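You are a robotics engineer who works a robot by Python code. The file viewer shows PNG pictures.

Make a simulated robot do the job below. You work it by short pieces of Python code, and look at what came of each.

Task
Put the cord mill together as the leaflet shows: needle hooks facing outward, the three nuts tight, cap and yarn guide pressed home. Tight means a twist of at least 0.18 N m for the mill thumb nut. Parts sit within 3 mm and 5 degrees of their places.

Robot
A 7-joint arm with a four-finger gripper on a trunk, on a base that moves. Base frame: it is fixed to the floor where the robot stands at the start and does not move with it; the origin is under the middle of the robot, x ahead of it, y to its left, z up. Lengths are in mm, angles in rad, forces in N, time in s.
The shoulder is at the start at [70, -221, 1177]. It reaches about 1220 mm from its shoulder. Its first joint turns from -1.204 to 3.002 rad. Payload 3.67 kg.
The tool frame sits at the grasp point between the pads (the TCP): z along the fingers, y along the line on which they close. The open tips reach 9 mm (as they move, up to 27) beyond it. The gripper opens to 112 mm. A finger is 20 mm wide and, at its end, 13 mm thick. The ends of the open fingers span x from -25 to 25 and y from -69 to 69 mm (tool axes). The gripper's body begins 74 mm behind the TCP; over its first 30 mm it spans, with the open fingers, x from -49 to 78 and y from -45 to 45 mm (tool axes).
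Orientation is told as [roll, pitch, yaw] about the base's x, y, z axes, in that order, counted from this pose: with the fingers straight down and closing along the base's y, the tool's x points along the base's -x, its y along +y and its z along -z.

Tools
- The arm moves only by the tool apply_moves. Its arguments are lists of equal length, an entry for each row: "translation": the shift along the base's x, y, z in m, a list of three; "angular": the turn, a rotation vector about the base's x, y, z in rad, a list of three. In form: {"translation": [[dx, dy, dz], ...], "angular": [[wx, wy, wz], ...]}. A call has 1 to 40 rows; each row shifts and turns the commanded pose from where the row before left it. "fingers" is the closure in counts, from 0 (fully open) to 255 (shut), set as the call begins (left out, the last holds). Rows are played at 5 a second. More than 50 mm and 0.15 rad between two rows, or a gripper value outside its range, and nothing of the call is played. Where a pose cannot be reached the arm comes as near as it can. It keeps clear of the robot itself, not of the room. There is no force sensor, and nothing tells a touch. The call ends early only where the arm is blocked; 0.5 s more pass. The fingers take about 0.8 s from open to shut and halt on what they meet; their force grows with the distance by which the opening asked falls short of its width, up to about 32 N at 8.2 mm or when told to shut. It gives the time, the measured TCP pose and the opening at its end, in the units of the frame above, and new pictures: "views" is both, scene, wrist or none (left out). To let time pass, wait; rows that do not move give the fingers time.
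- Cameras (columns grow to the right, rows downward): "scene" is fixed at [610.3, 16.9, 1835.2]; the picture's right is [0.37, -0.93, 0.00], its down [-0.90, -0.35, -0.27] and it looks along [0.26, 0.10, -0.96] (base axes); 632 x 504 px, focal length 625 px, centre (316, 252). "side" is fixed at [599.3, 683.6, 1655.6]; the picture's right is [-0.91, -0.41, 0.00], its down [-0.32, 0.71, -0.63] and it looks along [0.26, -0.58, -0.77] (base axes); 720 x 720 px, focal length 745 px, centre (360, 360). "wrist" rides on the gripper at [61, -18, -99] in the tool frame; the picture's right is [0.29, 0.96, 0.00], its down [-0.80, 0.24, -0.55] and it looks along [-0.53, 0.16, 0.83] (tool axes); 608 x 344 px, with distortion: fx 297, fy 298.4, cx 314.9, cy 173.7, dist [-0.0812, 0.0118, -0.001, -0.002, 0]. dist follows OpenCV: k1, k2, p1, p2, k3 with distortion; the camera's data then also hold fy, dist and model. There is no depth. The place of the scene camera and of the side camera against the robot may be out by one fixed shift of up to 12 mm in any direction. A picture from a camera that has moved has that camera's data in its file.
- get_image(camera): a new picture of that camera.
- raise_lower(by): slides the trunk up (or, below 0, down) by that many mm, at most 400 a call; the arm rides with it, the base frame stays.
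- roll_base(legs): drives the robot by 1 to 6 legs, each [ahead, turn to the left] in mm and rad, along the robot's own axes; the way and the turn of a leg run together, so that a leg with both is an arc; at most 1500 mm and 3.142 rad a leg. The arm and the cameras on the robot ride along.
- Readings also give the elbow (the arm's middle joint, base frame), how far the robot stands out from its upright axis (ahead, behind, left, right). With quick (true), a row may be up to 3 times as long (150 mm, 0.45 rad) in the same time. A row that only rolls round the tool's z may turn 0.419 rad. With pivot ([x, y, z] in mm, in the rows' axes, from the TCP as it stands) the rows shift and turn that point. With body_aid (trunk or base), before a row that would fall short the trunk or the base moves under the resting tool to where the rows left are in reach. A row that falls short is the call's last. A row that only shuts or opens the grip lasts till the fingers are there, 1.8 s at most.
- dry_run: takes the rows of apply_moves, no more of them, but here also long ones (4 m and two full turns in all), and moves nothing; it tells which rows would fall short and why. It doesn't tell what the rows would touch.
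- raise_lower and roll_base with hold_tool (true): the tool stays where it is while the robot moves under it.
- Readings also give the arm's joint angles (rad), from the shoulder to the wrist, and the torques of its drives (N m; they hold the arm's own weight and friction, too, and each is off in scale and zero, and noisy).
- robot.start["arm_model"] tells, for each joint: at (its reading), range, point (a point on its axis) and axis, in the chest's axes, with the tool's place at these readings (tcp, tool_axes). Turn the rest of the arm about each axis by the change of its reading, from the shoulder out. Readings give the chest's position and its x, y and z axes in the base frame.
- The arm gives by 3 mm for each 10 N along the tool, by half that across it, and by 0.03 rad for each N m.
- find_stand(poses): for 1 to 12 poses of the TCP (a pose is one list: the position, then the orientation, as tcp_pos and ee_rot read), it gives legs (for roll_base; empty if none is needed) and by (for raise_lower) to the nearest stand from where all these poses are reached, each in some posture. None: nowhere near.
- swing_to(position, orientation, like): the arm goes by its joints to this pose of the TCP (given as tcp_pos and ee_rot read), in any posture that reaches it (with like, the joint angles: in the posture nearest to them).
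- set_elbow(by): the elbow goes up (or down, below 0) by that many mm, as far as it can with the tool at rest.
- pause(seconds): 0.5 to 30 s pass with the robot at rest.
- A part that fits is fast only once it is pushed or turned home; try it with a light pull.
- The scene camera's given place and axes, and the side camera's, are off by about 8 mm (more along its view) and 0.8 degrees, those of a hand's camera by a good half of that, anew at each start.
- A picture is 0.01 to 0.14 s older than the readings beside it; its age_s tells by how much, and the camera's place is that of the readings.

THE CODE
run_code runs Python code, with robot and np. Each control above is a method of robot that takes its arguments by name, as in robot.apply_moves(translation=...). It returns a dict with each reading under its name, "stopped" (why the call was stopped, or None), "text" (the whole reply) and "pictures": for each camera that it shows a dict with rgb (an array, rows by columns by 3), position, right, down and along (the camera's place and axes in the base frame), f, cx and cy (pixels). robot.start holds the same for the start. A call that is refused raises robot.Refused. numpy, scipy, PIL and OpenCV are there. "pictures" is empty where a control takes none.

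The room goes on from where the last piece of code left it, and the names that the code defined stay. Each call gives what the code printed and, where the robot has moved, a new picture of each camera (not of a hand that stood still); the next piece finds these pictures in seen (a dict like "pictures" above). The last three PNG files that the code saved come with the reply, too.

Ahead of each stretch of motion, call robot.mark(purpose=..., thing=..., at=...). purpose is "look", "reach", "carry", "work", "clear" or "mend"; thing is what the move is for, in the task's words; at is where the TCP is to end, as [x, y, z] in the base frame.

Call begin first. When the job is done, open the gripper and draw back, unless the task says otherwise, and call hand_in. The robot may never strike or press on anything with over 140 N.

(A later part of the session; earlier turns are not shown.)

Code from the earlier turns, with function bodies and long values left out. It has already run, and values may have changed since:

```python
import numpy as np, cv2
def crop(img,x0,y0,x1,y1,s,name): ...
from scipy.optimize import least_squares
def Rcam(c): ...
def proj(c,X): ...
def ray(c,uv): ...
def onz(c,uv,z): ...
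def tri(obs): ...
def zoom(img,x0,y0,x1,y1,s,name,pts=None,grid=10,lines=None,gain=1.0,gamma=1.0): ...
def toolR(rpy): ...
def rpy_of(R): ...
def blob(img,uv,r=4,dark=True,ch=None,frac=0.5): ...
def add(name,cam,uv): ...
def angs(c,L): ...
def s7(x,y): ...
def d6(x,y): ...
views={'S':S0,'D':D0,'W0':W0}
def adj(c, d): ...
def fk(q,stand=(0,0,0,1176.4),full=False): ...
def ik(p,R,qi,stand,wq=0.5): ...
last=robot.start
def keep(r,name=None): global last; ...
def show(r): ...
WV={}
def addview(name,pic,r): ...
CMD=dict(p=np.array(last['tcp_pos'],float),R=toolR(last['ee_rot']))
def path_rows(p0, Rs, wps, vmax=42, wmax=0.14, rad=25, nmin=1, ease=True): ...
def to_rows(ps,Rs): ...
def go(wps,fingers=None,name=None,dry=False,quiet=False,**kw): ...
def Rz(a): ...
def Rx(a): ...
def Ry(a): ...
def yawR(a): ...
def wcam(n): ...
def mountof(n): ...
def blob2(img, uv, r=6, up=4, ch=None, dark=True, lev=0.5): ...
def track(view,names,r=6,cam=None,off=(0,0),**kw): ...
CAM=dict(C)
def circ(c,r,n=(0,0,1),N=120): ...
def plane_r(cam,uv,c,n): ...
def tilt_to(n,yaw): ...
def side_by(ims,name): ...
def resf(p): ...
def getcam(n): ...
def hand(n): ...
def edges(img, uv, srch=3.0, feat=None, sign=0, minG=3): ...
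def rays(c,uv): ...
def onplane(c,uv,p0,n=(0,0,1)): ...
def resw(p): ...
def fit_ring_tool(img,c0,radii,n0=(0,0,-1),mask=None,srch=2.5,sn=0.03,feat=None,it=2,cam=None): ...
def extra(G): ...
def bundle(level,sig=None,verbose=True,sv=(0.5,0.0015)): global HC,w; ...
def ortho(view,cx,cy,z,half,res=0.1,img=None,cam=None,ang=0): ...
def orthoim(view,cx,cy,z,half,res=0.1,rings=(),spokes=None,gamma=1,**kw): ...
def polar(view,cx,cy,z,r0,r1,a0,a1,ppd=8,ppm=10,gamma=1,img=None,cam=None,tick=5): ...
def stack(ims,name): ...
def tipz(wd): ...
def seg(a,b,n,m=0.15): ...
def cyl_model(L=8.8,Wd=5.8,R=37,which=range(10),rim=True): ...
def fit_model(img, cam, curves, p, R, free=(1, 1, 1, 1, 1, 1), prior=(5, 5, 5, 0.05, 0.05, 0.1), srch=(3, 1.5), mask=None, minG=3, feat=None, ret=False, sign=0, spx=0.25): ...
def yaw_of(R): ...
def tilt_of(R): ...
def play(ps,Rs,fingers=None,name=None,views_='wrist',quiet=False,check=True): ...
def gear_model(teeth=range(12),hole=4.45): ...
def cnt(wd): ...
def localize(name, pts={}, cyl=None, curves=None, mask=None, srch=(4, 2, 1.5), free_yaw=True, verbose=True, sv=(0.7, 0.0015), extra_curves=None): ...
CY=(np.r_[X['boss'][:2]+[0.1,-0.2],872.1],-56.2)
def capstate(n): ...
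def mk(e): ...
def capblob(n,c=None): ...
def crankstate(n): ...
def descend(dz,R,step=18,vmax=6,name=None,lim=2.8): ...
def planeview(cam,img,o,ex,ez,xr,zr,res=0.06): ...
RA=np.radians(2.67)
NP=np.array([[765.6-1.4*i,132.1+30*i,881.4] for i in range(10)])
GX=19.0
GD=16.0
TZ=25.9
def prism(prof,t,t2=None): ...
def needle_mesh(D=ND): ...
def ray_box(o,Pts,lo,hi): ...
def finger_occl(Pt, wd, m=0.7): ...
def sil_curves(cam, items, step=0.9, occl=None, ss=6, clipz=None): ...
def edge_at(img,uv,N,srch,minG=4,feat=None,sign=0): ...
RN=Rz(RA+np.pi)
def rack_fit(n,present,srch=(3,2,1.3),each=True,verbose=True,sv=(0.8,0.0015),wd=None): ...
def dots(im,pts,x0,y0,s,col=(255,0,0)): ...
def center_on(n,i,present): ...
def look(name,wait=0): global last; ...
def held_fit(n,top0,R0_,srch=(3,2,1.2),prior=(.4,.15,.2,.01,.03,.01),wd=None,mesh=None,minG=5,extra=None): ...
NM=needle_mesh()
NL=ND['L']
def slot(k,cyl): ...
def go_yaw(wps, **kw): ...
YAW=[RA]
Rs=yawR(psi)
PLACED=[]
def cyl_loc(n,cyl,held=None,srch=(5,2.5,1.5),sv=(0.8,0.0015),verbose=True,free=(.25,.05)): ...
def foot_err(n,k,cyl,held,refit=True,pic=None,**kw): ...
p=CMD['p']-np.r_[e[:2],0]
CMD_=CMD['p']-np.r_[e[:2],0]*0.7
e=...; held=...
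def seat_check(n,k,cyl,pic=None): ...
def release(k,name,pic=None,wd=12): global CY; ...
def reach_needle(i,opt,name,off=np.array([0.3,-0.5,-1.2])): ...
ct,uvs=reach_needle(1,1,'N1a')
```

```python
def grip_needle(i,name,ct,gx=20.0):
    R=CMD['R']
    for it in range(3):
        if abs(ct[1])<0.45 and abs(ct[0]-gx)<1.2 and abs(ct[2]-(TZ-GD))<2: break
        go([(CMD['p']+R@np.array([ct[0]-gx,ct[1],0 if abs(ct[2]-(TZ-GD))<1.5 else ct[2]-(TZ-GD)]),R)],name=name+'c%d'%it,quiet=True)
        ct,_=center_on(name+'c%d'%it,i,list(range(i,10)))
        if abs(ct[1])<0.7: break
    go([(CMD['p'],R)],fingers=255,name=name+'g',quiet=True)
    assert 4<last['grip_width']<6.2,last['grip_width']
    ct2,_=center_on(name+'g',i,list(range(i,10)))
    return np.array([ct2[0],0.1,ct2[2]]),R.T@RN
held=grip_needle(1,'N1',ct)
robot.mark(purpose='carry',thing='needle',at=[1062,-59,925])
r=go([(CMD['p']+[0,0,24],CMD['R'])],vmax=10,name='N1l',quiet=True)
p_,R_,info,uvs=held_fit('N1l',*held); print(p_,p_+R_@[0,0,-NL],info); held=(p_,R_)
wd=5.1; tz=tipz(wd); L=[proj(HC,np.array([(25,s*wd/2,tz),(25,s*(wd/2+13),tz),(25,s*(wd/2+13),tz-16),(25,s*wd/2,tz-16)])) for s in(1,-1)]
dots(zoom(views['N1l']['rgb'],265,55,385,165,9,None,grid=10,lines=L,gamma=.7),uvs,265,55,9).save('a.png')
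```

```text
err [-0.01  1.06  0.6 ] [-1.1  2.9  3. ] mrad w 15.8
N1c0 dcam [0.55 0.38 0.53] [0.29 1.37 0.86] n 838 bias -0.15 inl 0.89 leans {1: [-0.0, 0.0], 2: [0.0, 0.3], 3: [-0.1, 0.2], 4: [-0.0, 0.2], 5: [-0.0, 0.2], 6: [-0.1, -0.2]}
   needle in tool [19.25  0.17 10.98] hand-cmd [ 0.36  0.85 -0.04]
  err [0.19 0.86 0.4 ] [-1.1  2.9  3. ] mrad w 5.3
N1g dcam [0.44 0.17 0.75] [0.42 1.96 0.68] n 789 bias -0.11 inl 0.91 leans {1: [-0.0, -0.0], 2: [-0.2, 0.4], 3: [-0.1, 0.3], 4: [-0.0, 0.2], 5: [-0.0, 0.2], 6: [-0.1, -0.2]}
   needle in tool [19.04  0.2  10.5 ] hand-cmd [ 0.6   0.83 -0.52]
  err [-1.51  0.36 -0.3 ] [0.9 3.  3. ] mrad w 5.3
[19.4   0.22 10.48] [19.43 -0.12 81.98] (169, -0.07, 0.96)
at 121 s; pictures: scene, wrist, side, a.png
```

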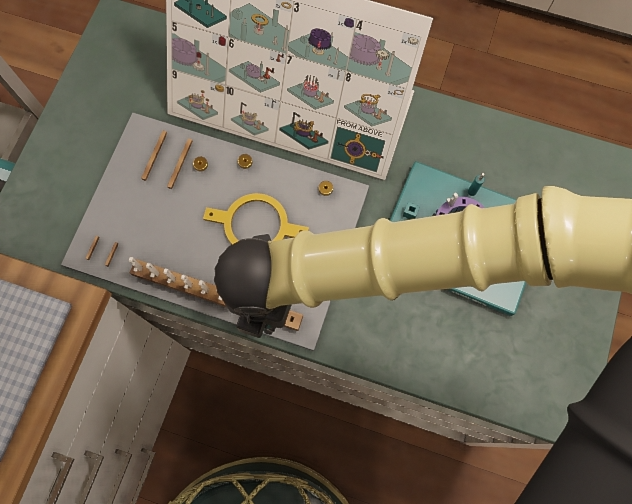

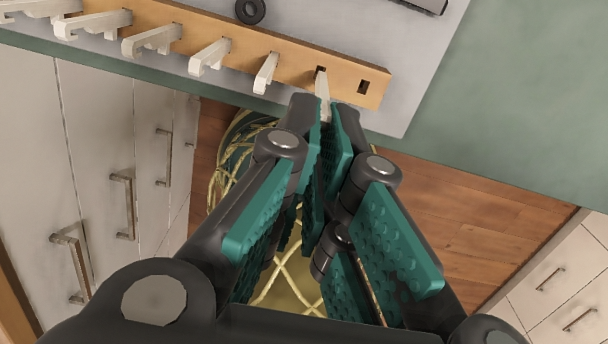

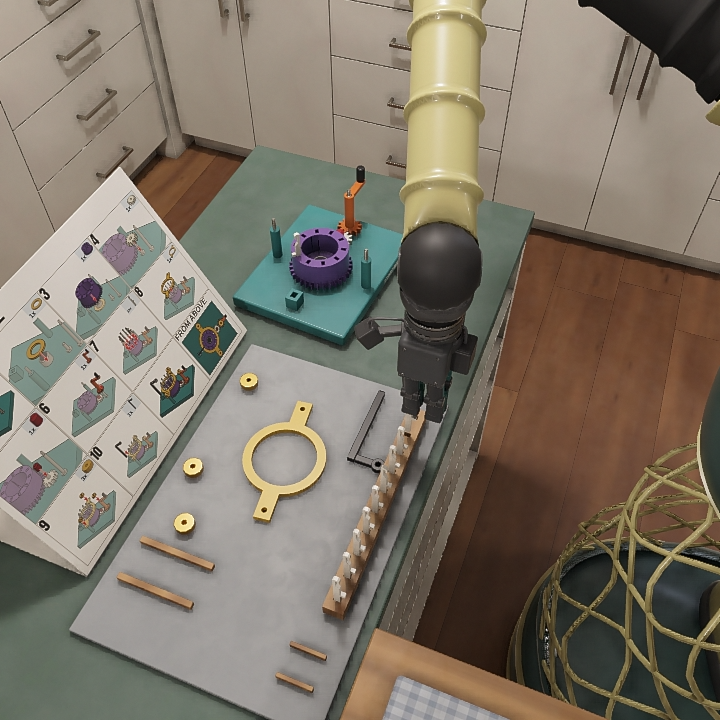

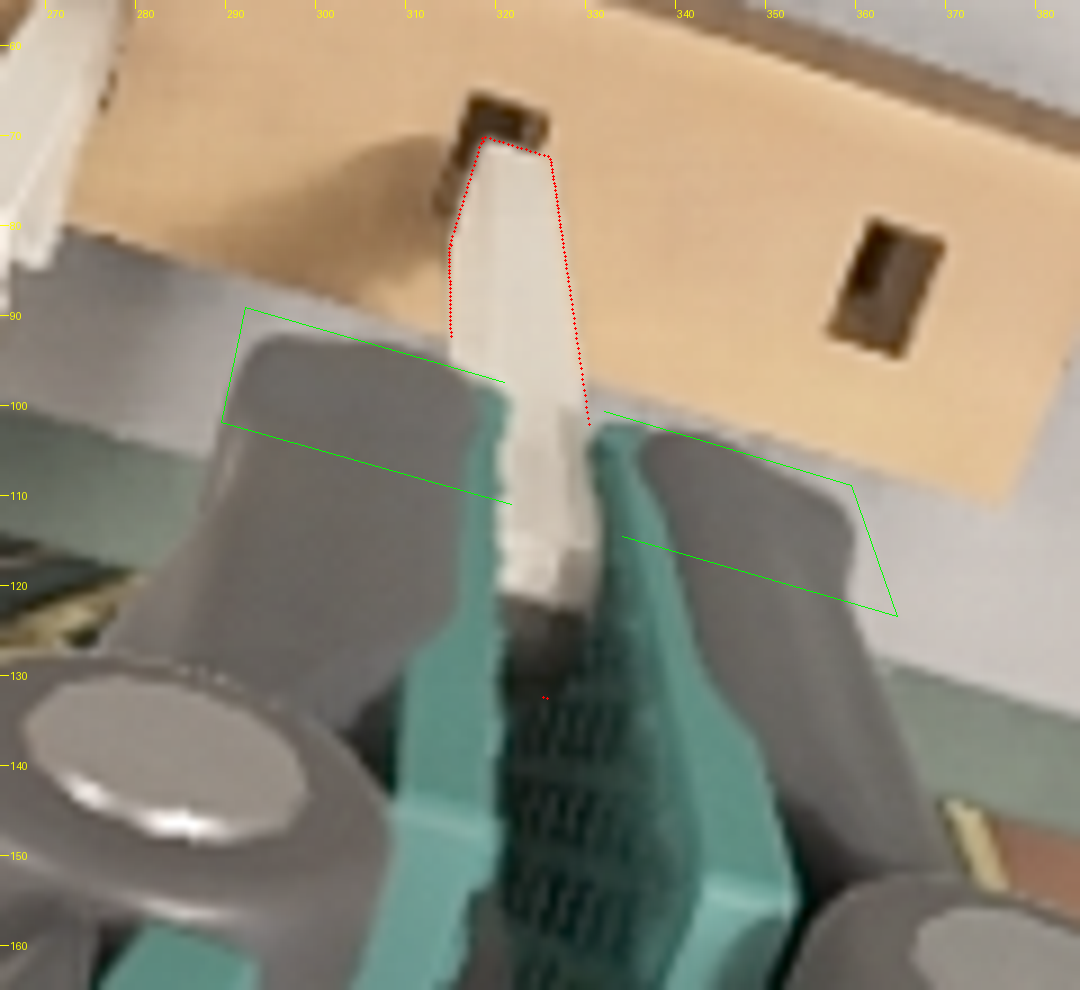

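```python
def carry_needle(k,held,psi,name,off=np.array([1.0,0.4,-0.8]),pic=None):
    sp,a=slot(k,CY); foot=held[0]+held[1]@[0,0,-NL]
    cur=yaw_of(yawR(psi)@held[1]); psi=psi+np.radians((np.degrees(a)-cur+180)%360-180); 
    R=yawR(psi); ph=sp+[0,0,2.6]-R@foot
    robot.mark(purpose='carry',thing='needle',at=(ph-[0,0,31]).tolist())
    go_yaw([(CMD['p']+[25,0,72],YAW[0]+np.clip(psi-YAW[0],-.2,.2)),(ph+[0,0,56]-off,psi),(ph-off,psi)],name=name,rad=20,quiet=True)
    return foot_err(name,k,CY,held,pic=pic)
def insert_needle(k,held,e,name):
    R=CMD['R']
    for it in range(2):
        if np.linalg.norm(e[:2])<1.6: break
        go([(CMD['p']-np.r_[e[:2],min(max(e[2]-1.5,-1),1)],R)],name=name+'a%d'%it,quiet=True); e,o,held,info=foot_err(name+'a%d'%it,k,CY,held,refit=False)
    p=CMD['p']-np.r_[e[:2],0]
    play([p+[0,0,-min(0.6,max(e[2]-1.2,0))],p+[0,0,-e[2]-1],p+[0,0,-e[2]-4.5]],[R]*3,name=name+'i',quiet=True)
    e,o,_,info=foot_err(name+'i',k,CY,held,refit=False)
    a_=views[name+'i']['rgb'][112:128,321:331].astype(float).mean((1,2))
    if e[2]>-2.6 or info[2]<0.85: print('NOT IN'); return False,e
    p=CMD['p']-np.r_[e[:2],0]*0.6
    go([(p+[0,0,-3],R),(p+[0,0,-28.5-e[2]],R)],vmax=6,quiet=True,name=name+'j',rad=1); e,o,_,info=foot_err(name+'j',k,CY,held,refit=False)
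    return e[2]<-26.5,e
e,o,held,info=carry_needle(2,held,np.radians(16),'N1h',pic='a.png')
zoom(views['N1h']['rgb'],290,45,360,125,12,'b.png',grid=5)
```

```text
err [-0.31 -1.23  1.12] [-1.  -0.3  0.2] mrad w 5.3
N1h dcam [ 0.17 -0.26  0.08] cyl [1007.88  -74.67  872.1 ] -56.22 (176, 0.1, 0.97)
   foot in hand [19.3   0.17 81.97] (159, -0.01, 1.0) | foot-slot (rad,tan,z) [-0.28 -0.42  4.22] yaw -0.12 lean [-0.03 -0.14] hand-cmd [ 0.79 -0.51  0.83]
at 127 s; pictures: scene, wrist, side, a.png, b.png
```

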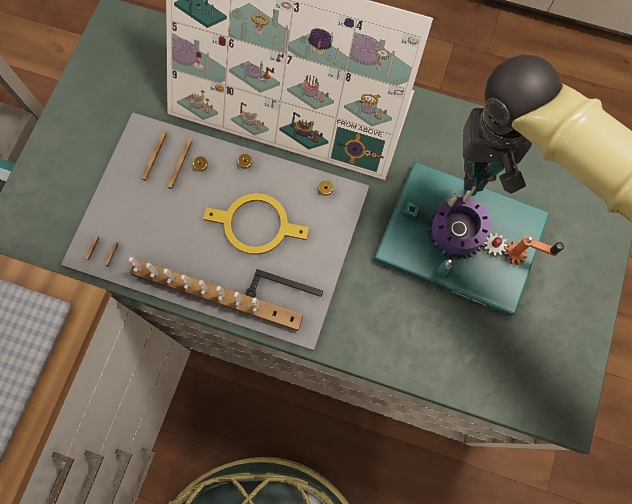

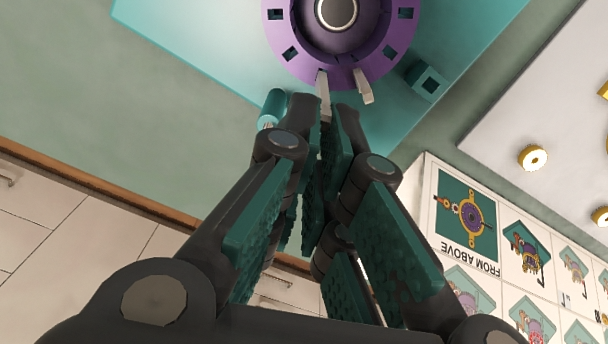

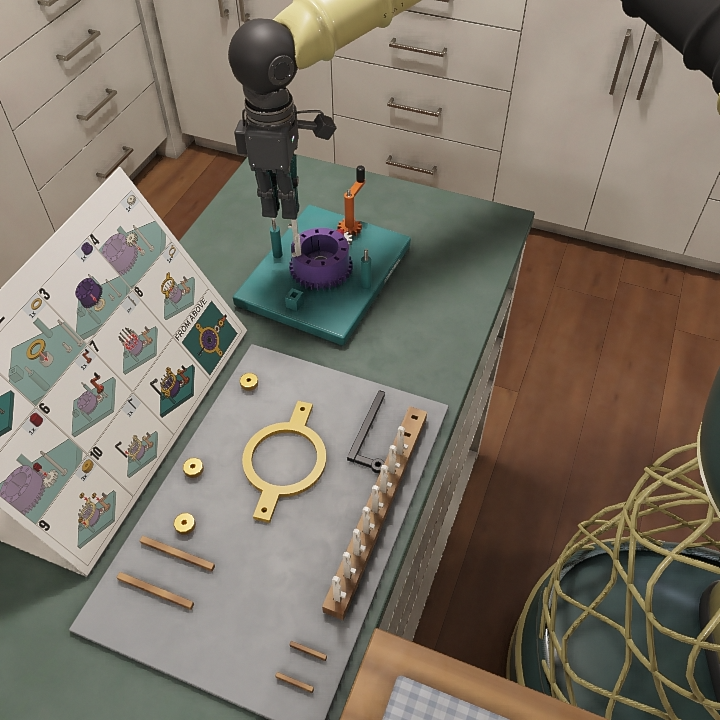

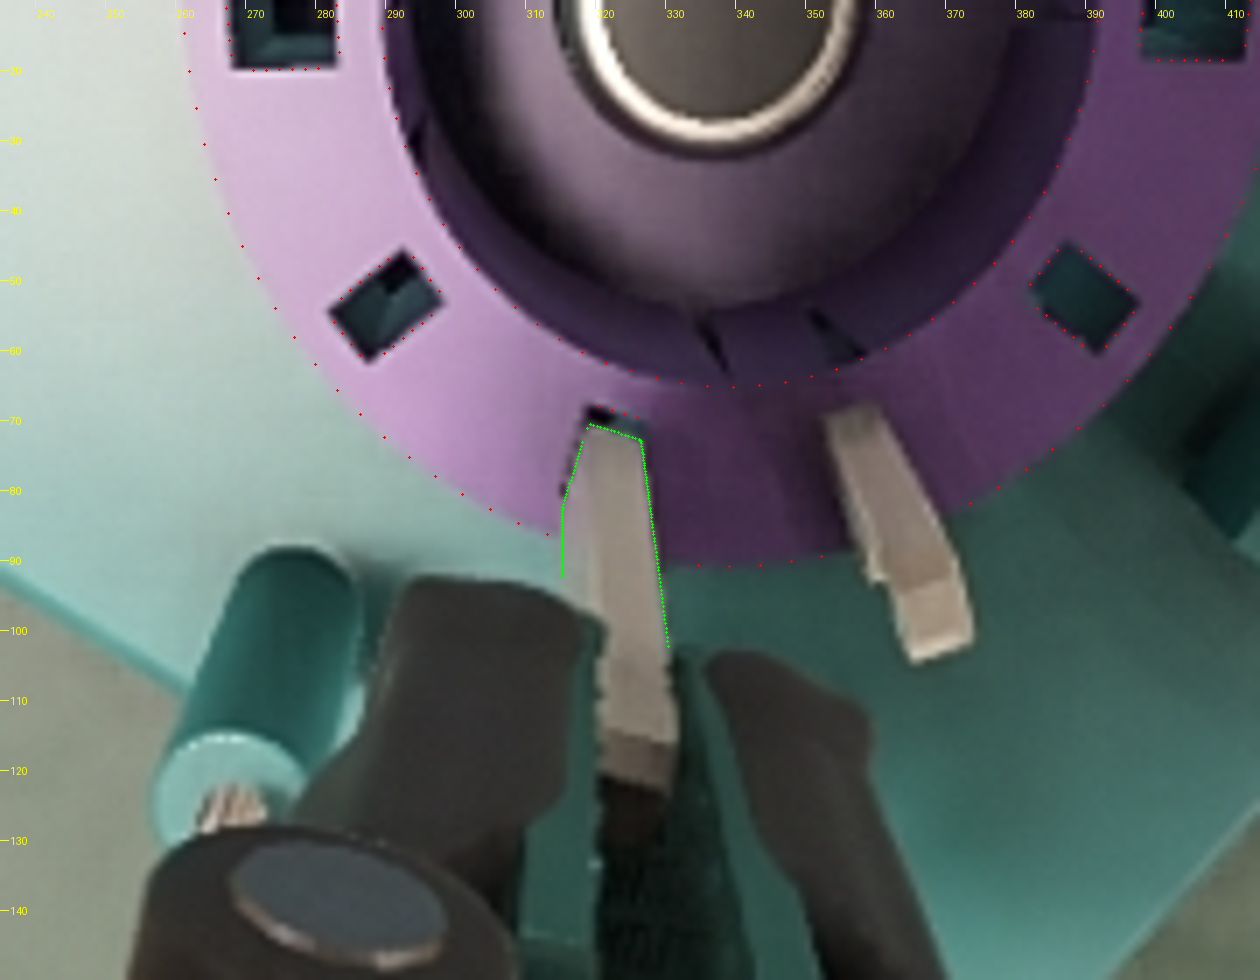

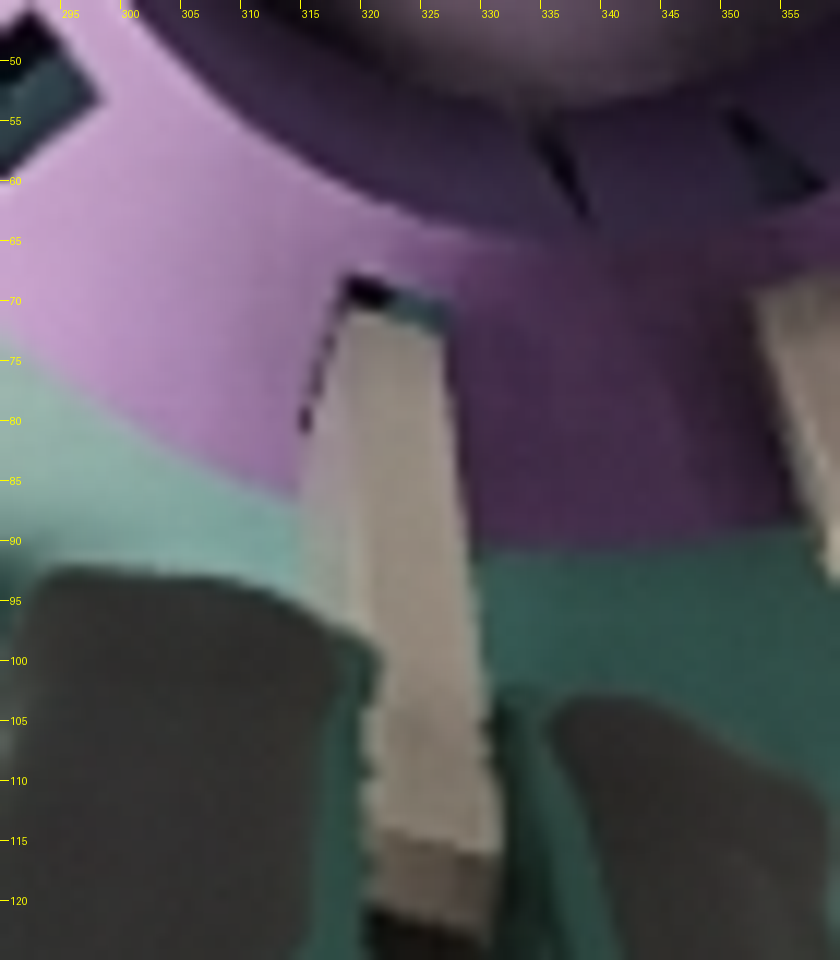

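```python
robot.mark(purpose='carry',thing='needle',at=(CMD['p']-[0,0,32]).tolist())
ok,e=insert_needle(2,held,e,'N1')
print(ok,e)
```

```text
err [ 1.53 -0.71  0.34] [-1.2  0.7  0.2] mrad w 5.3
N1i dcam [-0.39 -0.36 -0.75] cyl [1007.89  -74.6   872.1 ] -56.22 (169, 0.1, 0.95)
   foot in hand [19.3   0.17 81.97] None | foot-slot (rad,tan,z) [ 0.21  0.37 -4.59] yaw -0.2 lean [ 0.11 -0.02] hand-cmd [1.09 0.15 0.69]
  err [0.39 0.64 0.95] [0.7 1.2 0.2] mrad w 5.3
N1j dcam [0.41 0.27 0.47] cyl [1007.84  -74.73  872.1 ] -55.98 (162, 0.1, 0.99)
   foot in hand [19.3   0.17 81.97] None | foot-slot (rad,tan,z) [  0.22   0.32 -28.8 ] yaw -0.5 lean [ 0.01 -0.2 ] hand-cmd [0.94 0.08 0.43]
True [  0.13   0.37 -28.8 ]
at 129 s; pictures: scene, wrist, side
```

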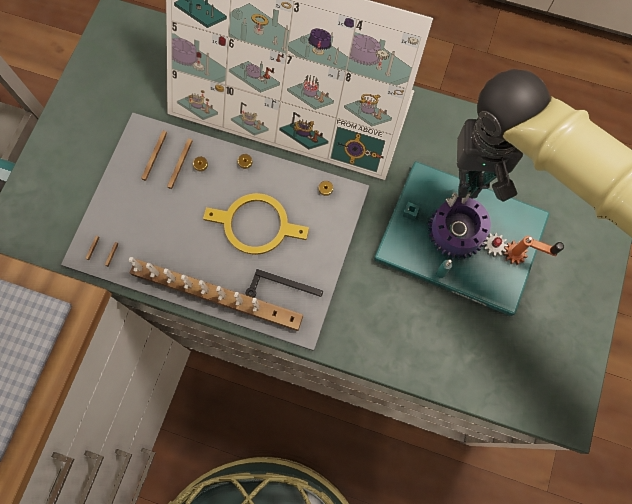

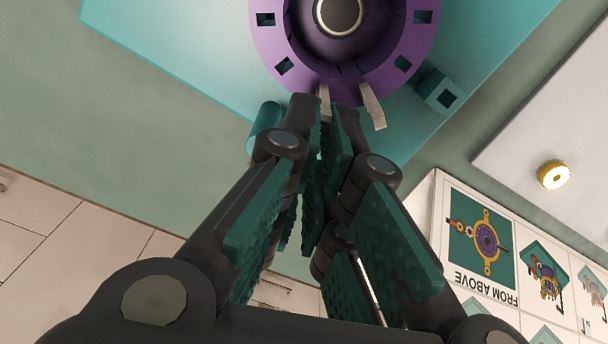

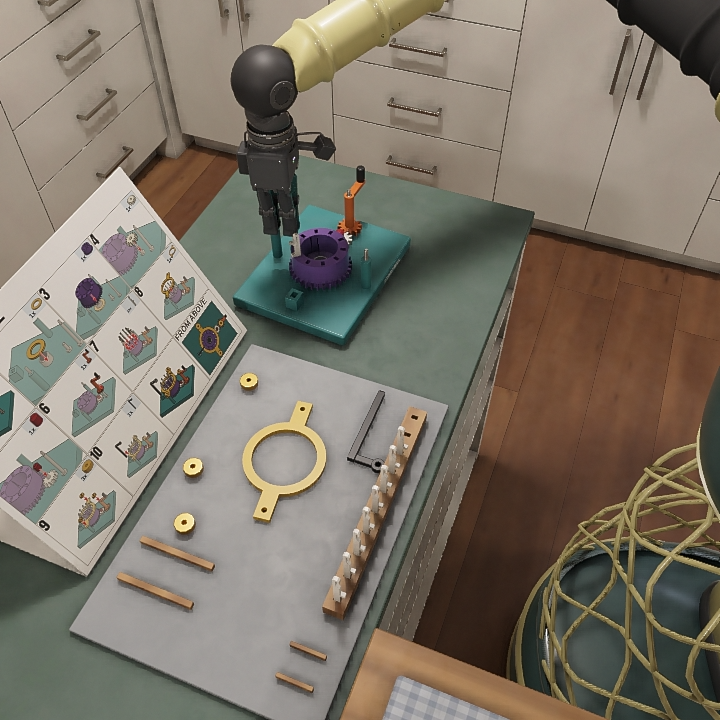

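```python
x=release(2,'N1k','n1k.png',wd=9.5)
```

```text
err [0.79 0.24 0.45] [0.7 1.2 0.2] mrad w 10.2
  err [0.79 0.84 0.25] [0.7 1.2 0.2] mrad w 10.2
   seat slot 2 top z 914.31 lean [-0.09  0.56] 114 0.75 cyl yaw -55.06
at 131 s; pictures: scene, wrist, side, n1k.png
```

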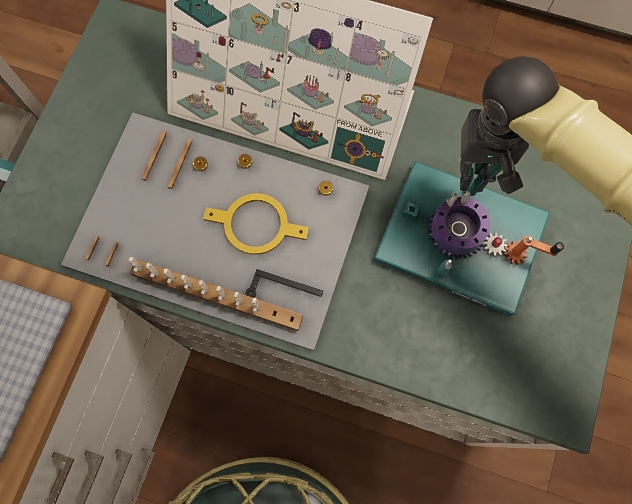

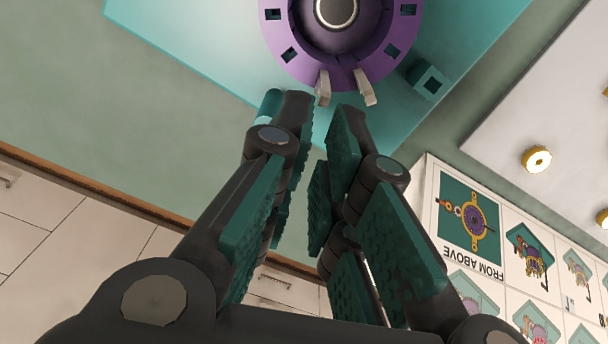

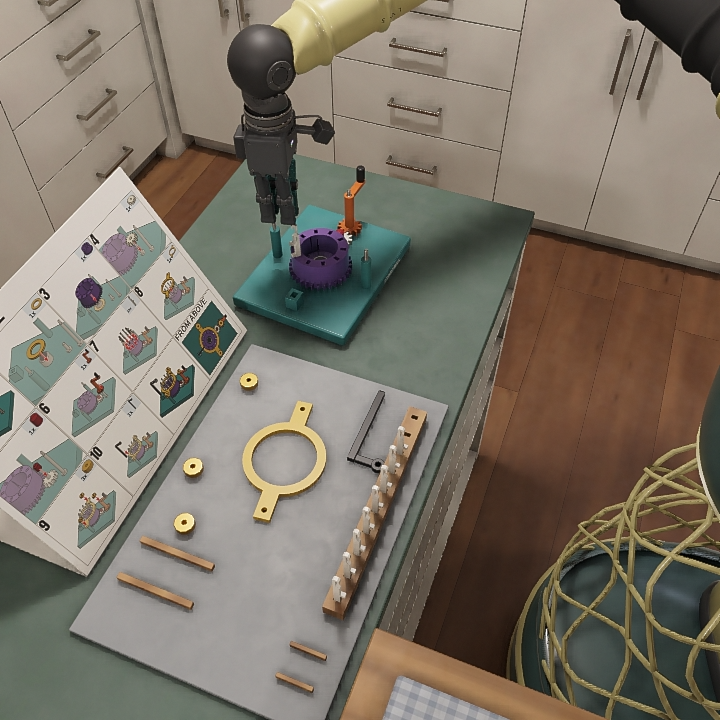

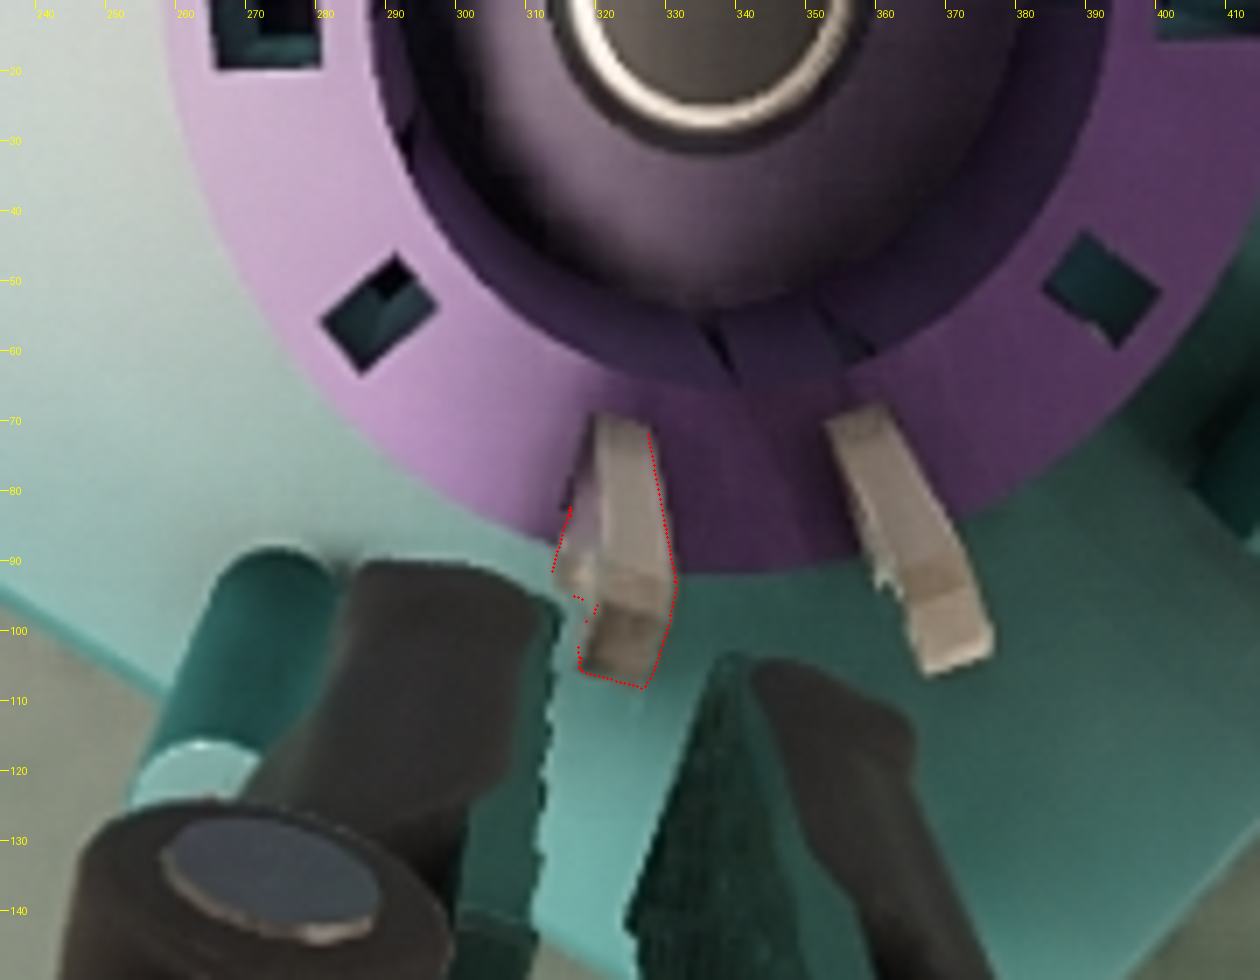

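```python
seat_check('N1k',3,CY); seat_check('N1k',2,CY)
```

```text
seat slot 3 top z 916.56 lean [-0.24 -1.12] 171 0.76 cyl yaw -55.06
   seat slot 2 top z 914.3 lean [-0.09  0.56] 114 0.75 cyl yaw -55.06
at 131 s; pictures: none, as the robot has not moved
```

```python
ct,uvs=reach_needle(2,2,'N2a')
dots(zoom(views['N2a']['rgb'],235,10,415,150,7,None,grid=10),uvs,235,10,7).save('n2a.png')
```

```text
err [ 0.92  0.91 -0.3 ] [ 3.   1.1 -0.6] mrad w 16.2
N2a dcam [-0.14 -0.1   1.01] [-0.22 -1.4   1.14] n 882 bias -0.09 inl 0.85 leans {2: [0.1, 0.2], 3: [-0.2, 0.1], 4: [-0.0, 0.1], 5: [-0.0, 0.1], 6: [-0.2, 0.0], 7: [-0.1, 0.2], 8: [0.2, -0.0]}
   needle in tool [20.11 -0.73 10.24] hand-cmd [ 1.42  0.56 -0.83]
at 134 s; pictures: scene, wrist, side, n2a.png
```

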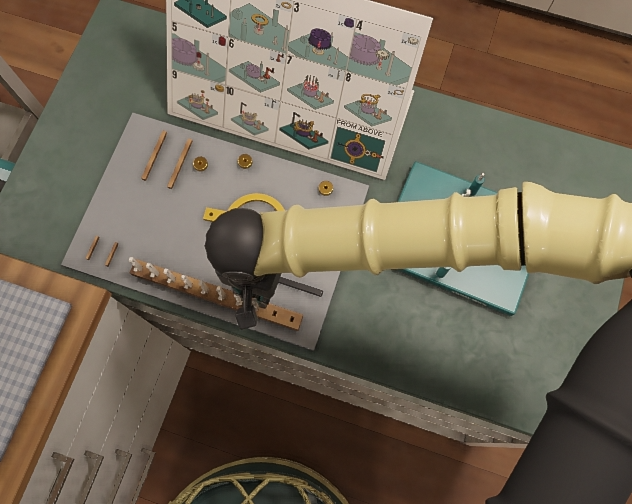

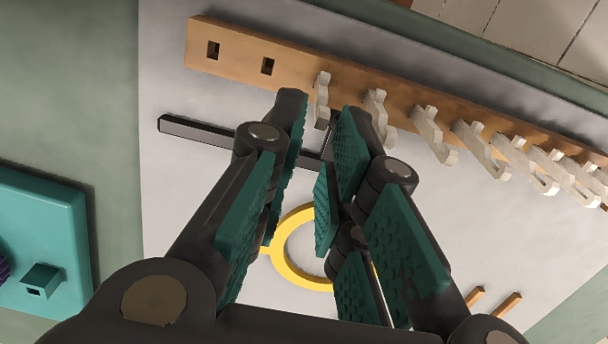

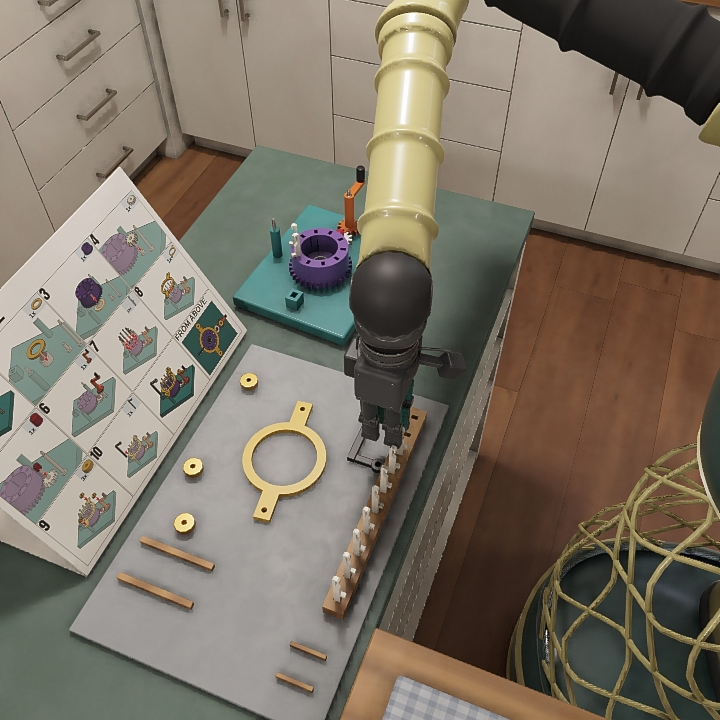

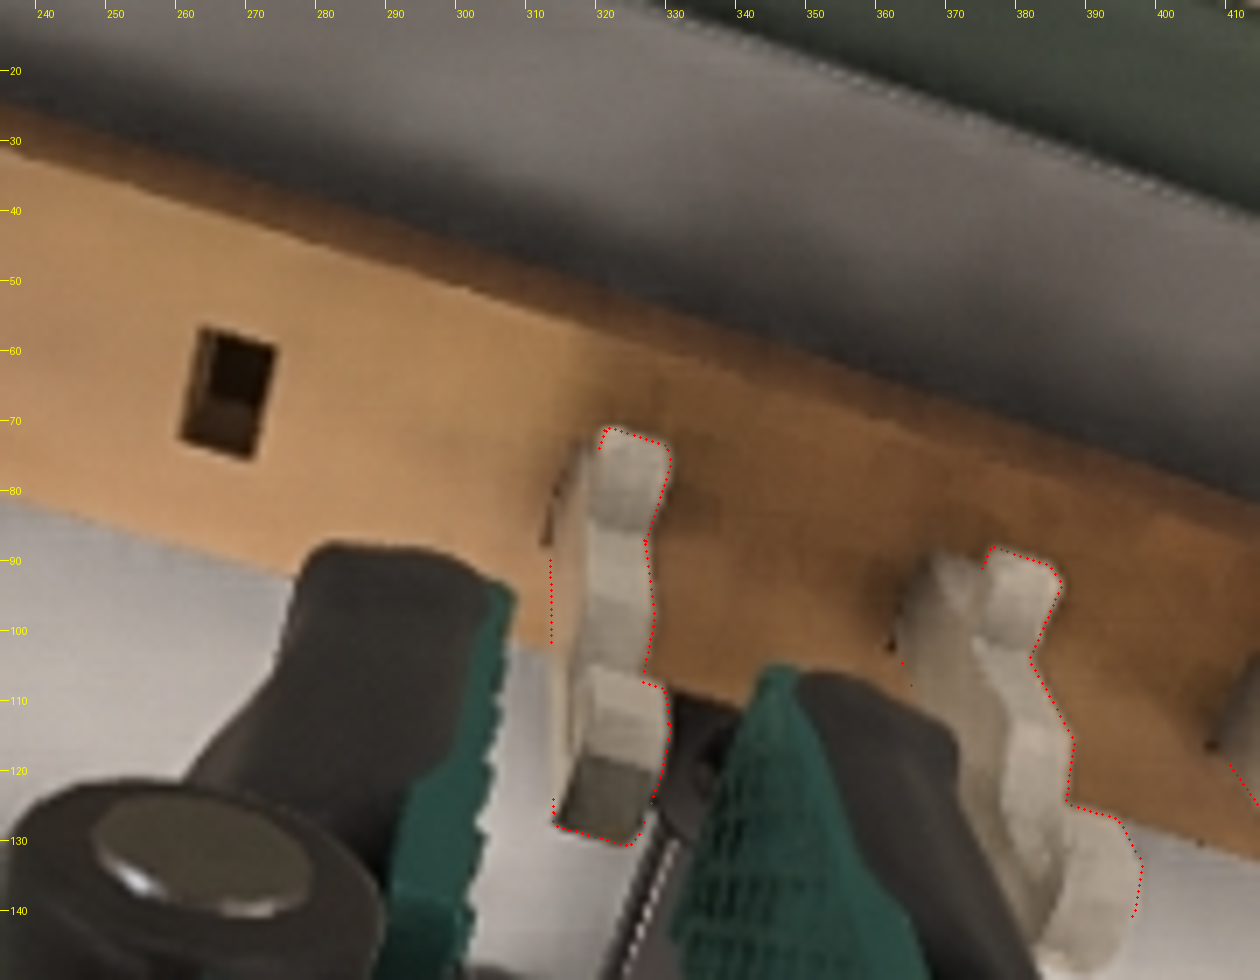

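```python
def grip_needle(i,name,ct,gx=20.0):
    R=CMD['R']
    def corr(ct): return R@np.array([ct[0]-gx if abs(ct[0]-gx)>1.0 else 0,ct[1] if abs(ct[1])>0.3 else 0,0 if abs(ct[2]-(TZ-GD))<1.5 else ct[2]-(TZ-GD)])
    for it in range(2):
        if abs(ct[1])<1.1 and abs(ct[0]-gx)<1.5 and abs(ct[2]-(TZ-GD))<2: break
        go([(CMD['p']+corr(ct),R)],name=name+'c%d'%it,quiet=True)
        ct,_=center_on(name+'c%d'%it,i,list(range(i,10)))
    go([(CMD['p']+R@[0,ct[1] if abs(ct[1])>0.35 else 0,0],R)],fingers=255,name=name+'g',quiet=True)
    assert 4<last['grip_width']<6.2,last['grip_width']
    ct2,_=center_on(name+'g',i,list(range(i,10)))
    return np.array([ct2[0],0.1,ct2[2]]),R.T@RN
def lift_needle(name,held):
    robot.mark(purpose='carry',thing='needle',at=(CMD['p']+[0,0,24]).tolist())
    go([(CMD['p']+[0,0,24],CMD['R'])],vmax=10,name=name,quiet=True)
    p_,R_,info,uvs=held_fit(name,*held); print('   held',p_,'foot',p_+R_@[0,0,-NL],info)
    dots(zoom(views[name]['rgb'],235,10,415,150,7,None,grid=10),uvs,235,10,7).save('held.png')
    return (p_,R_),info
held=grip_needle(2,'N2',ct); held,info=lift_needle('N2l',held)
```

```text
err [ 1.29  1.05 -0.1 ] [ 4.9  1.2 -0.6] mrad w 5.0
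N2g dcam [ 0.03  0.55 -0.68] [-0.23 -1.89  1.11] n 861 bias -0.1 inl 0.84 leans {2: [-0.1, 0.4], 3: [-0.1, -0.1], 4: [-0.1, -0.1], 5: [0.0, 0.0], 6: [-0.1, 0.2], 7: [-0.0, 0.1], 8: [0.1, 0.0]}
   needle in tool [20.93  0.35 10.96] hand-cmd [ 2.07  0.38 -0.14]
  err [0.69 1.45 1.5 ] [ 4.9  1.2 -0.6] mrad w 5.0
   held [20.91  0.34 10.92] foot [21.   -0.22 82.41] (199, -0.01, 0.9)
at 136 s; pictures: scene, wrist, side, held.png
```

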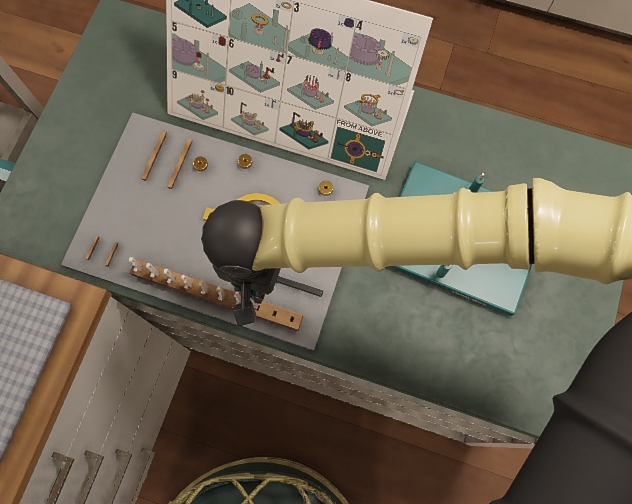

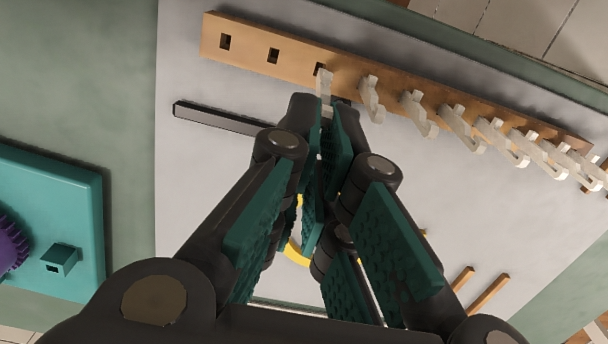

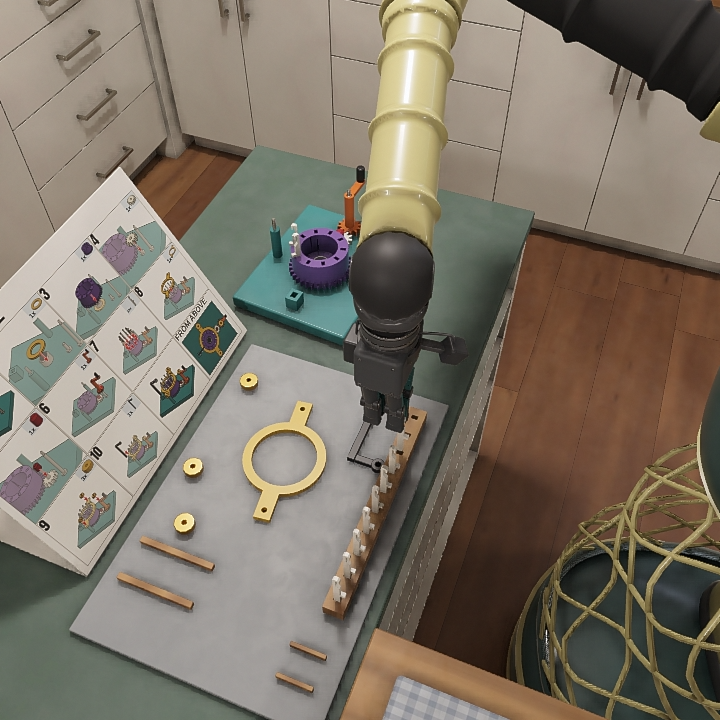

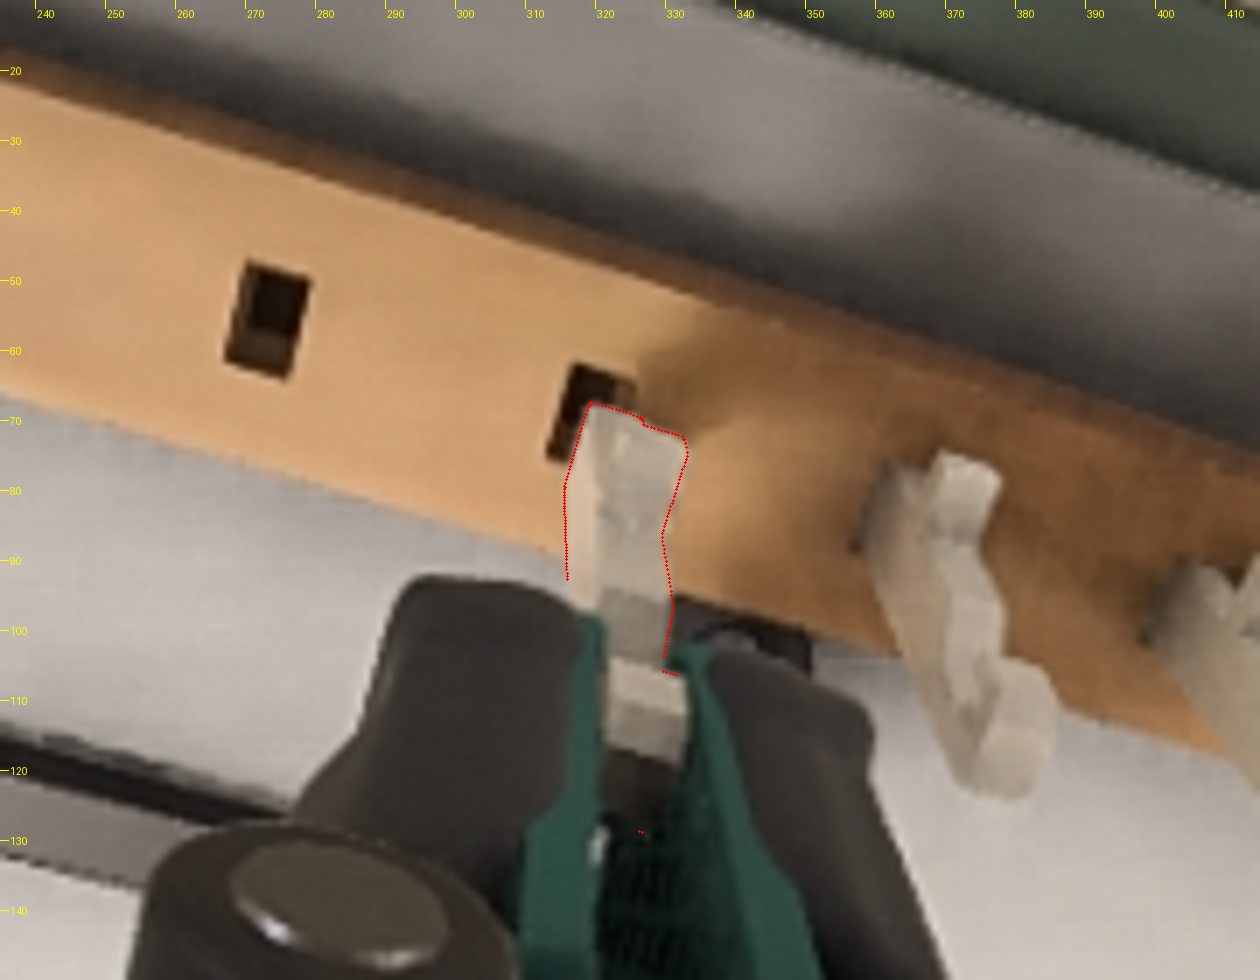

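```python
e,o,held,info=carry_needle(7,held,np.radians(16.5),'N2h',pic='n2h.png')
```

```text
err [ 0.29 -0.82  0.29] [-3.4  4.2  4.4] mrad w 5.0
N2h dcam [-0.27 -0.74 -1.18] cyl [1007.94  -74.58  872.1 ] -55.02 (119, 0.1, 0.99)
   foot in hand [20.88  0.02 82.41] (195, -0.06, 0.88) | foot-slot (rad,tan,z) [1.42 1.89 3.18] yaw 0.11 lean [0.03 0.34] hand-cmd [ 0.36 -1.75 -0.27]
at 139 s; pictures: scene, wrist, side, n2h.png
```

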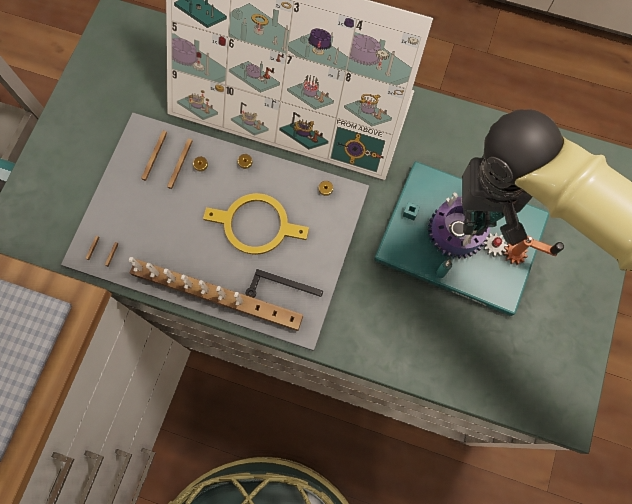

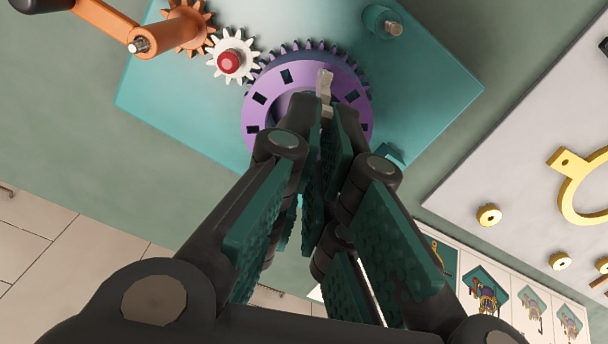

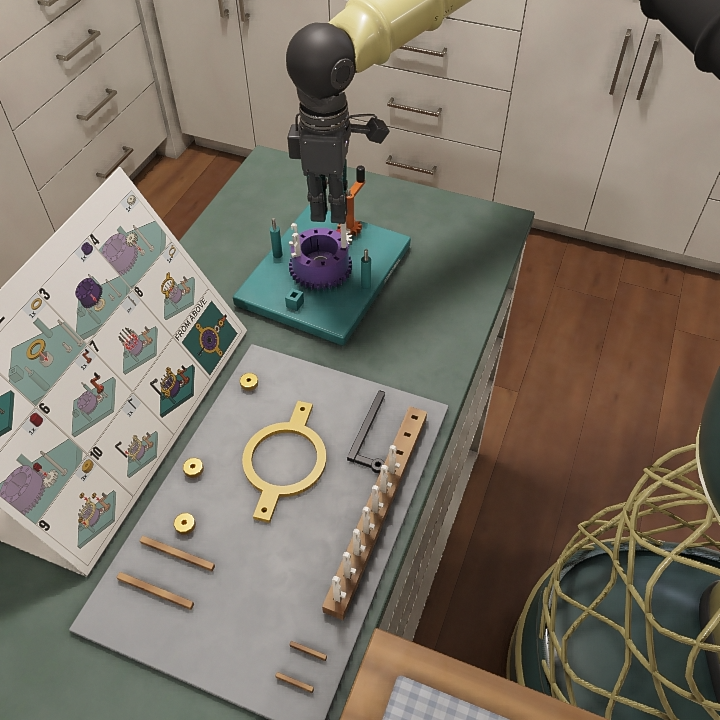

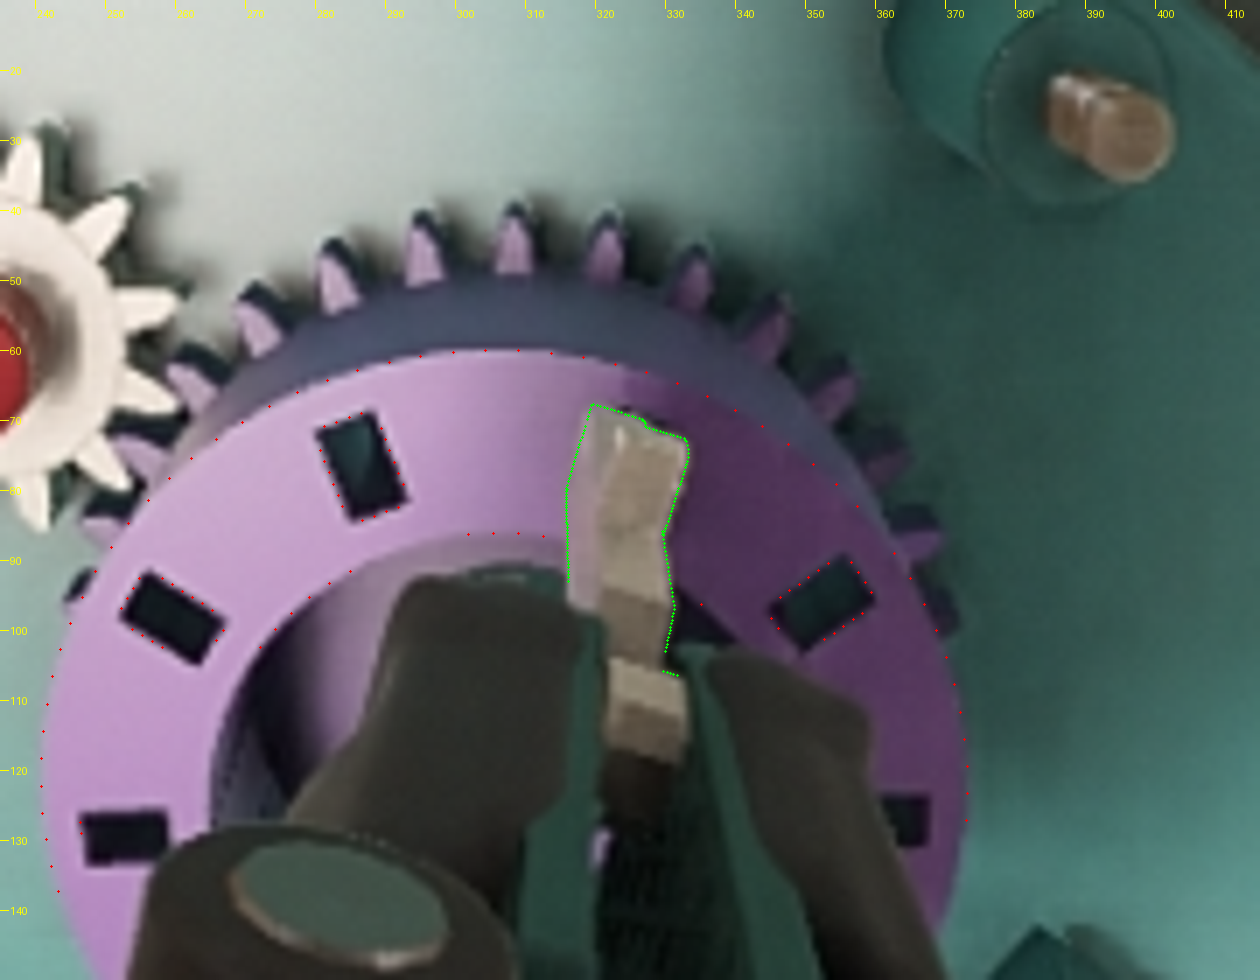

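```python
ok,e=insert_needle(7,held,e,'N2'); print(ok,e)
if ok: x=release(7,'N2k','n2k.png',wd=11)
```

```text
err [-0.32 -1.84 -1.51] [-2.4  4.5  4.4] mrad w 5.0
N2a0 dcam [ 0.24 -0.26  0.92] cyl [1007.85  -74.7   872.1 ] -55.12 (137, 0.12, 0.98)
   foot in hand [20.88  0.02 82.41] None | foot-slot (rad,tan,z) [-0.25 -0.11  2.05] yaw 0.16 lean [0.1  0.35] hand-cmd [ 0.56 -1.64 -0.43]
  err [ 1.39 -1.06  0.63] [-1.7  5.7  2.4] mrad w 5.0
N2i dcam [ 0.61 -0.73 -0.72] cyl [1007.97  -74.66  872.1 ] -55.33 (126, 0.11, 0.98)
   foot in hand [20.88  0.02 82.41] None | foot-slot (rad,tan,z) [-0.3  -0.27 -3.52] yaw 0.29 lean [0.34 0.26] hand-cmd [ 1.21 -1.28  0.47]
  err [0.91 0.75 0.82] [ 1.2 -0.7  4.4] mrad w 5.0
N2j dcam [-0.21 -0.53 -0.89] cyl [1007.92  -74.6   872.1 ] -56.17 (94, 0.11, 0.95)
   foot in hand [20.88  0.02 82.41] None | foot-slot (rad,tan,z) [ -0.61  -0.33 -29.28] yaw 1.23 lean [-0.13  0.2 ] hand-cmd [ 0.73 -0.41 -0.13]
True [  0.5    0.48 -29.28]
  err [ 0.31  0.25 -0.48] [ 1.2 -0.7  4.4] mrad w 10.6
  err [0.81 1.95 0.42] [ 3.2 -0.1  4.4] mrad w 10.6
   seat slot 7 top z 913.53 lean [0.05 0.4 ] 138 0.93 cyl yaw -56.16
at 144 s; pictures: scene, wrist, side, n2k.png
```

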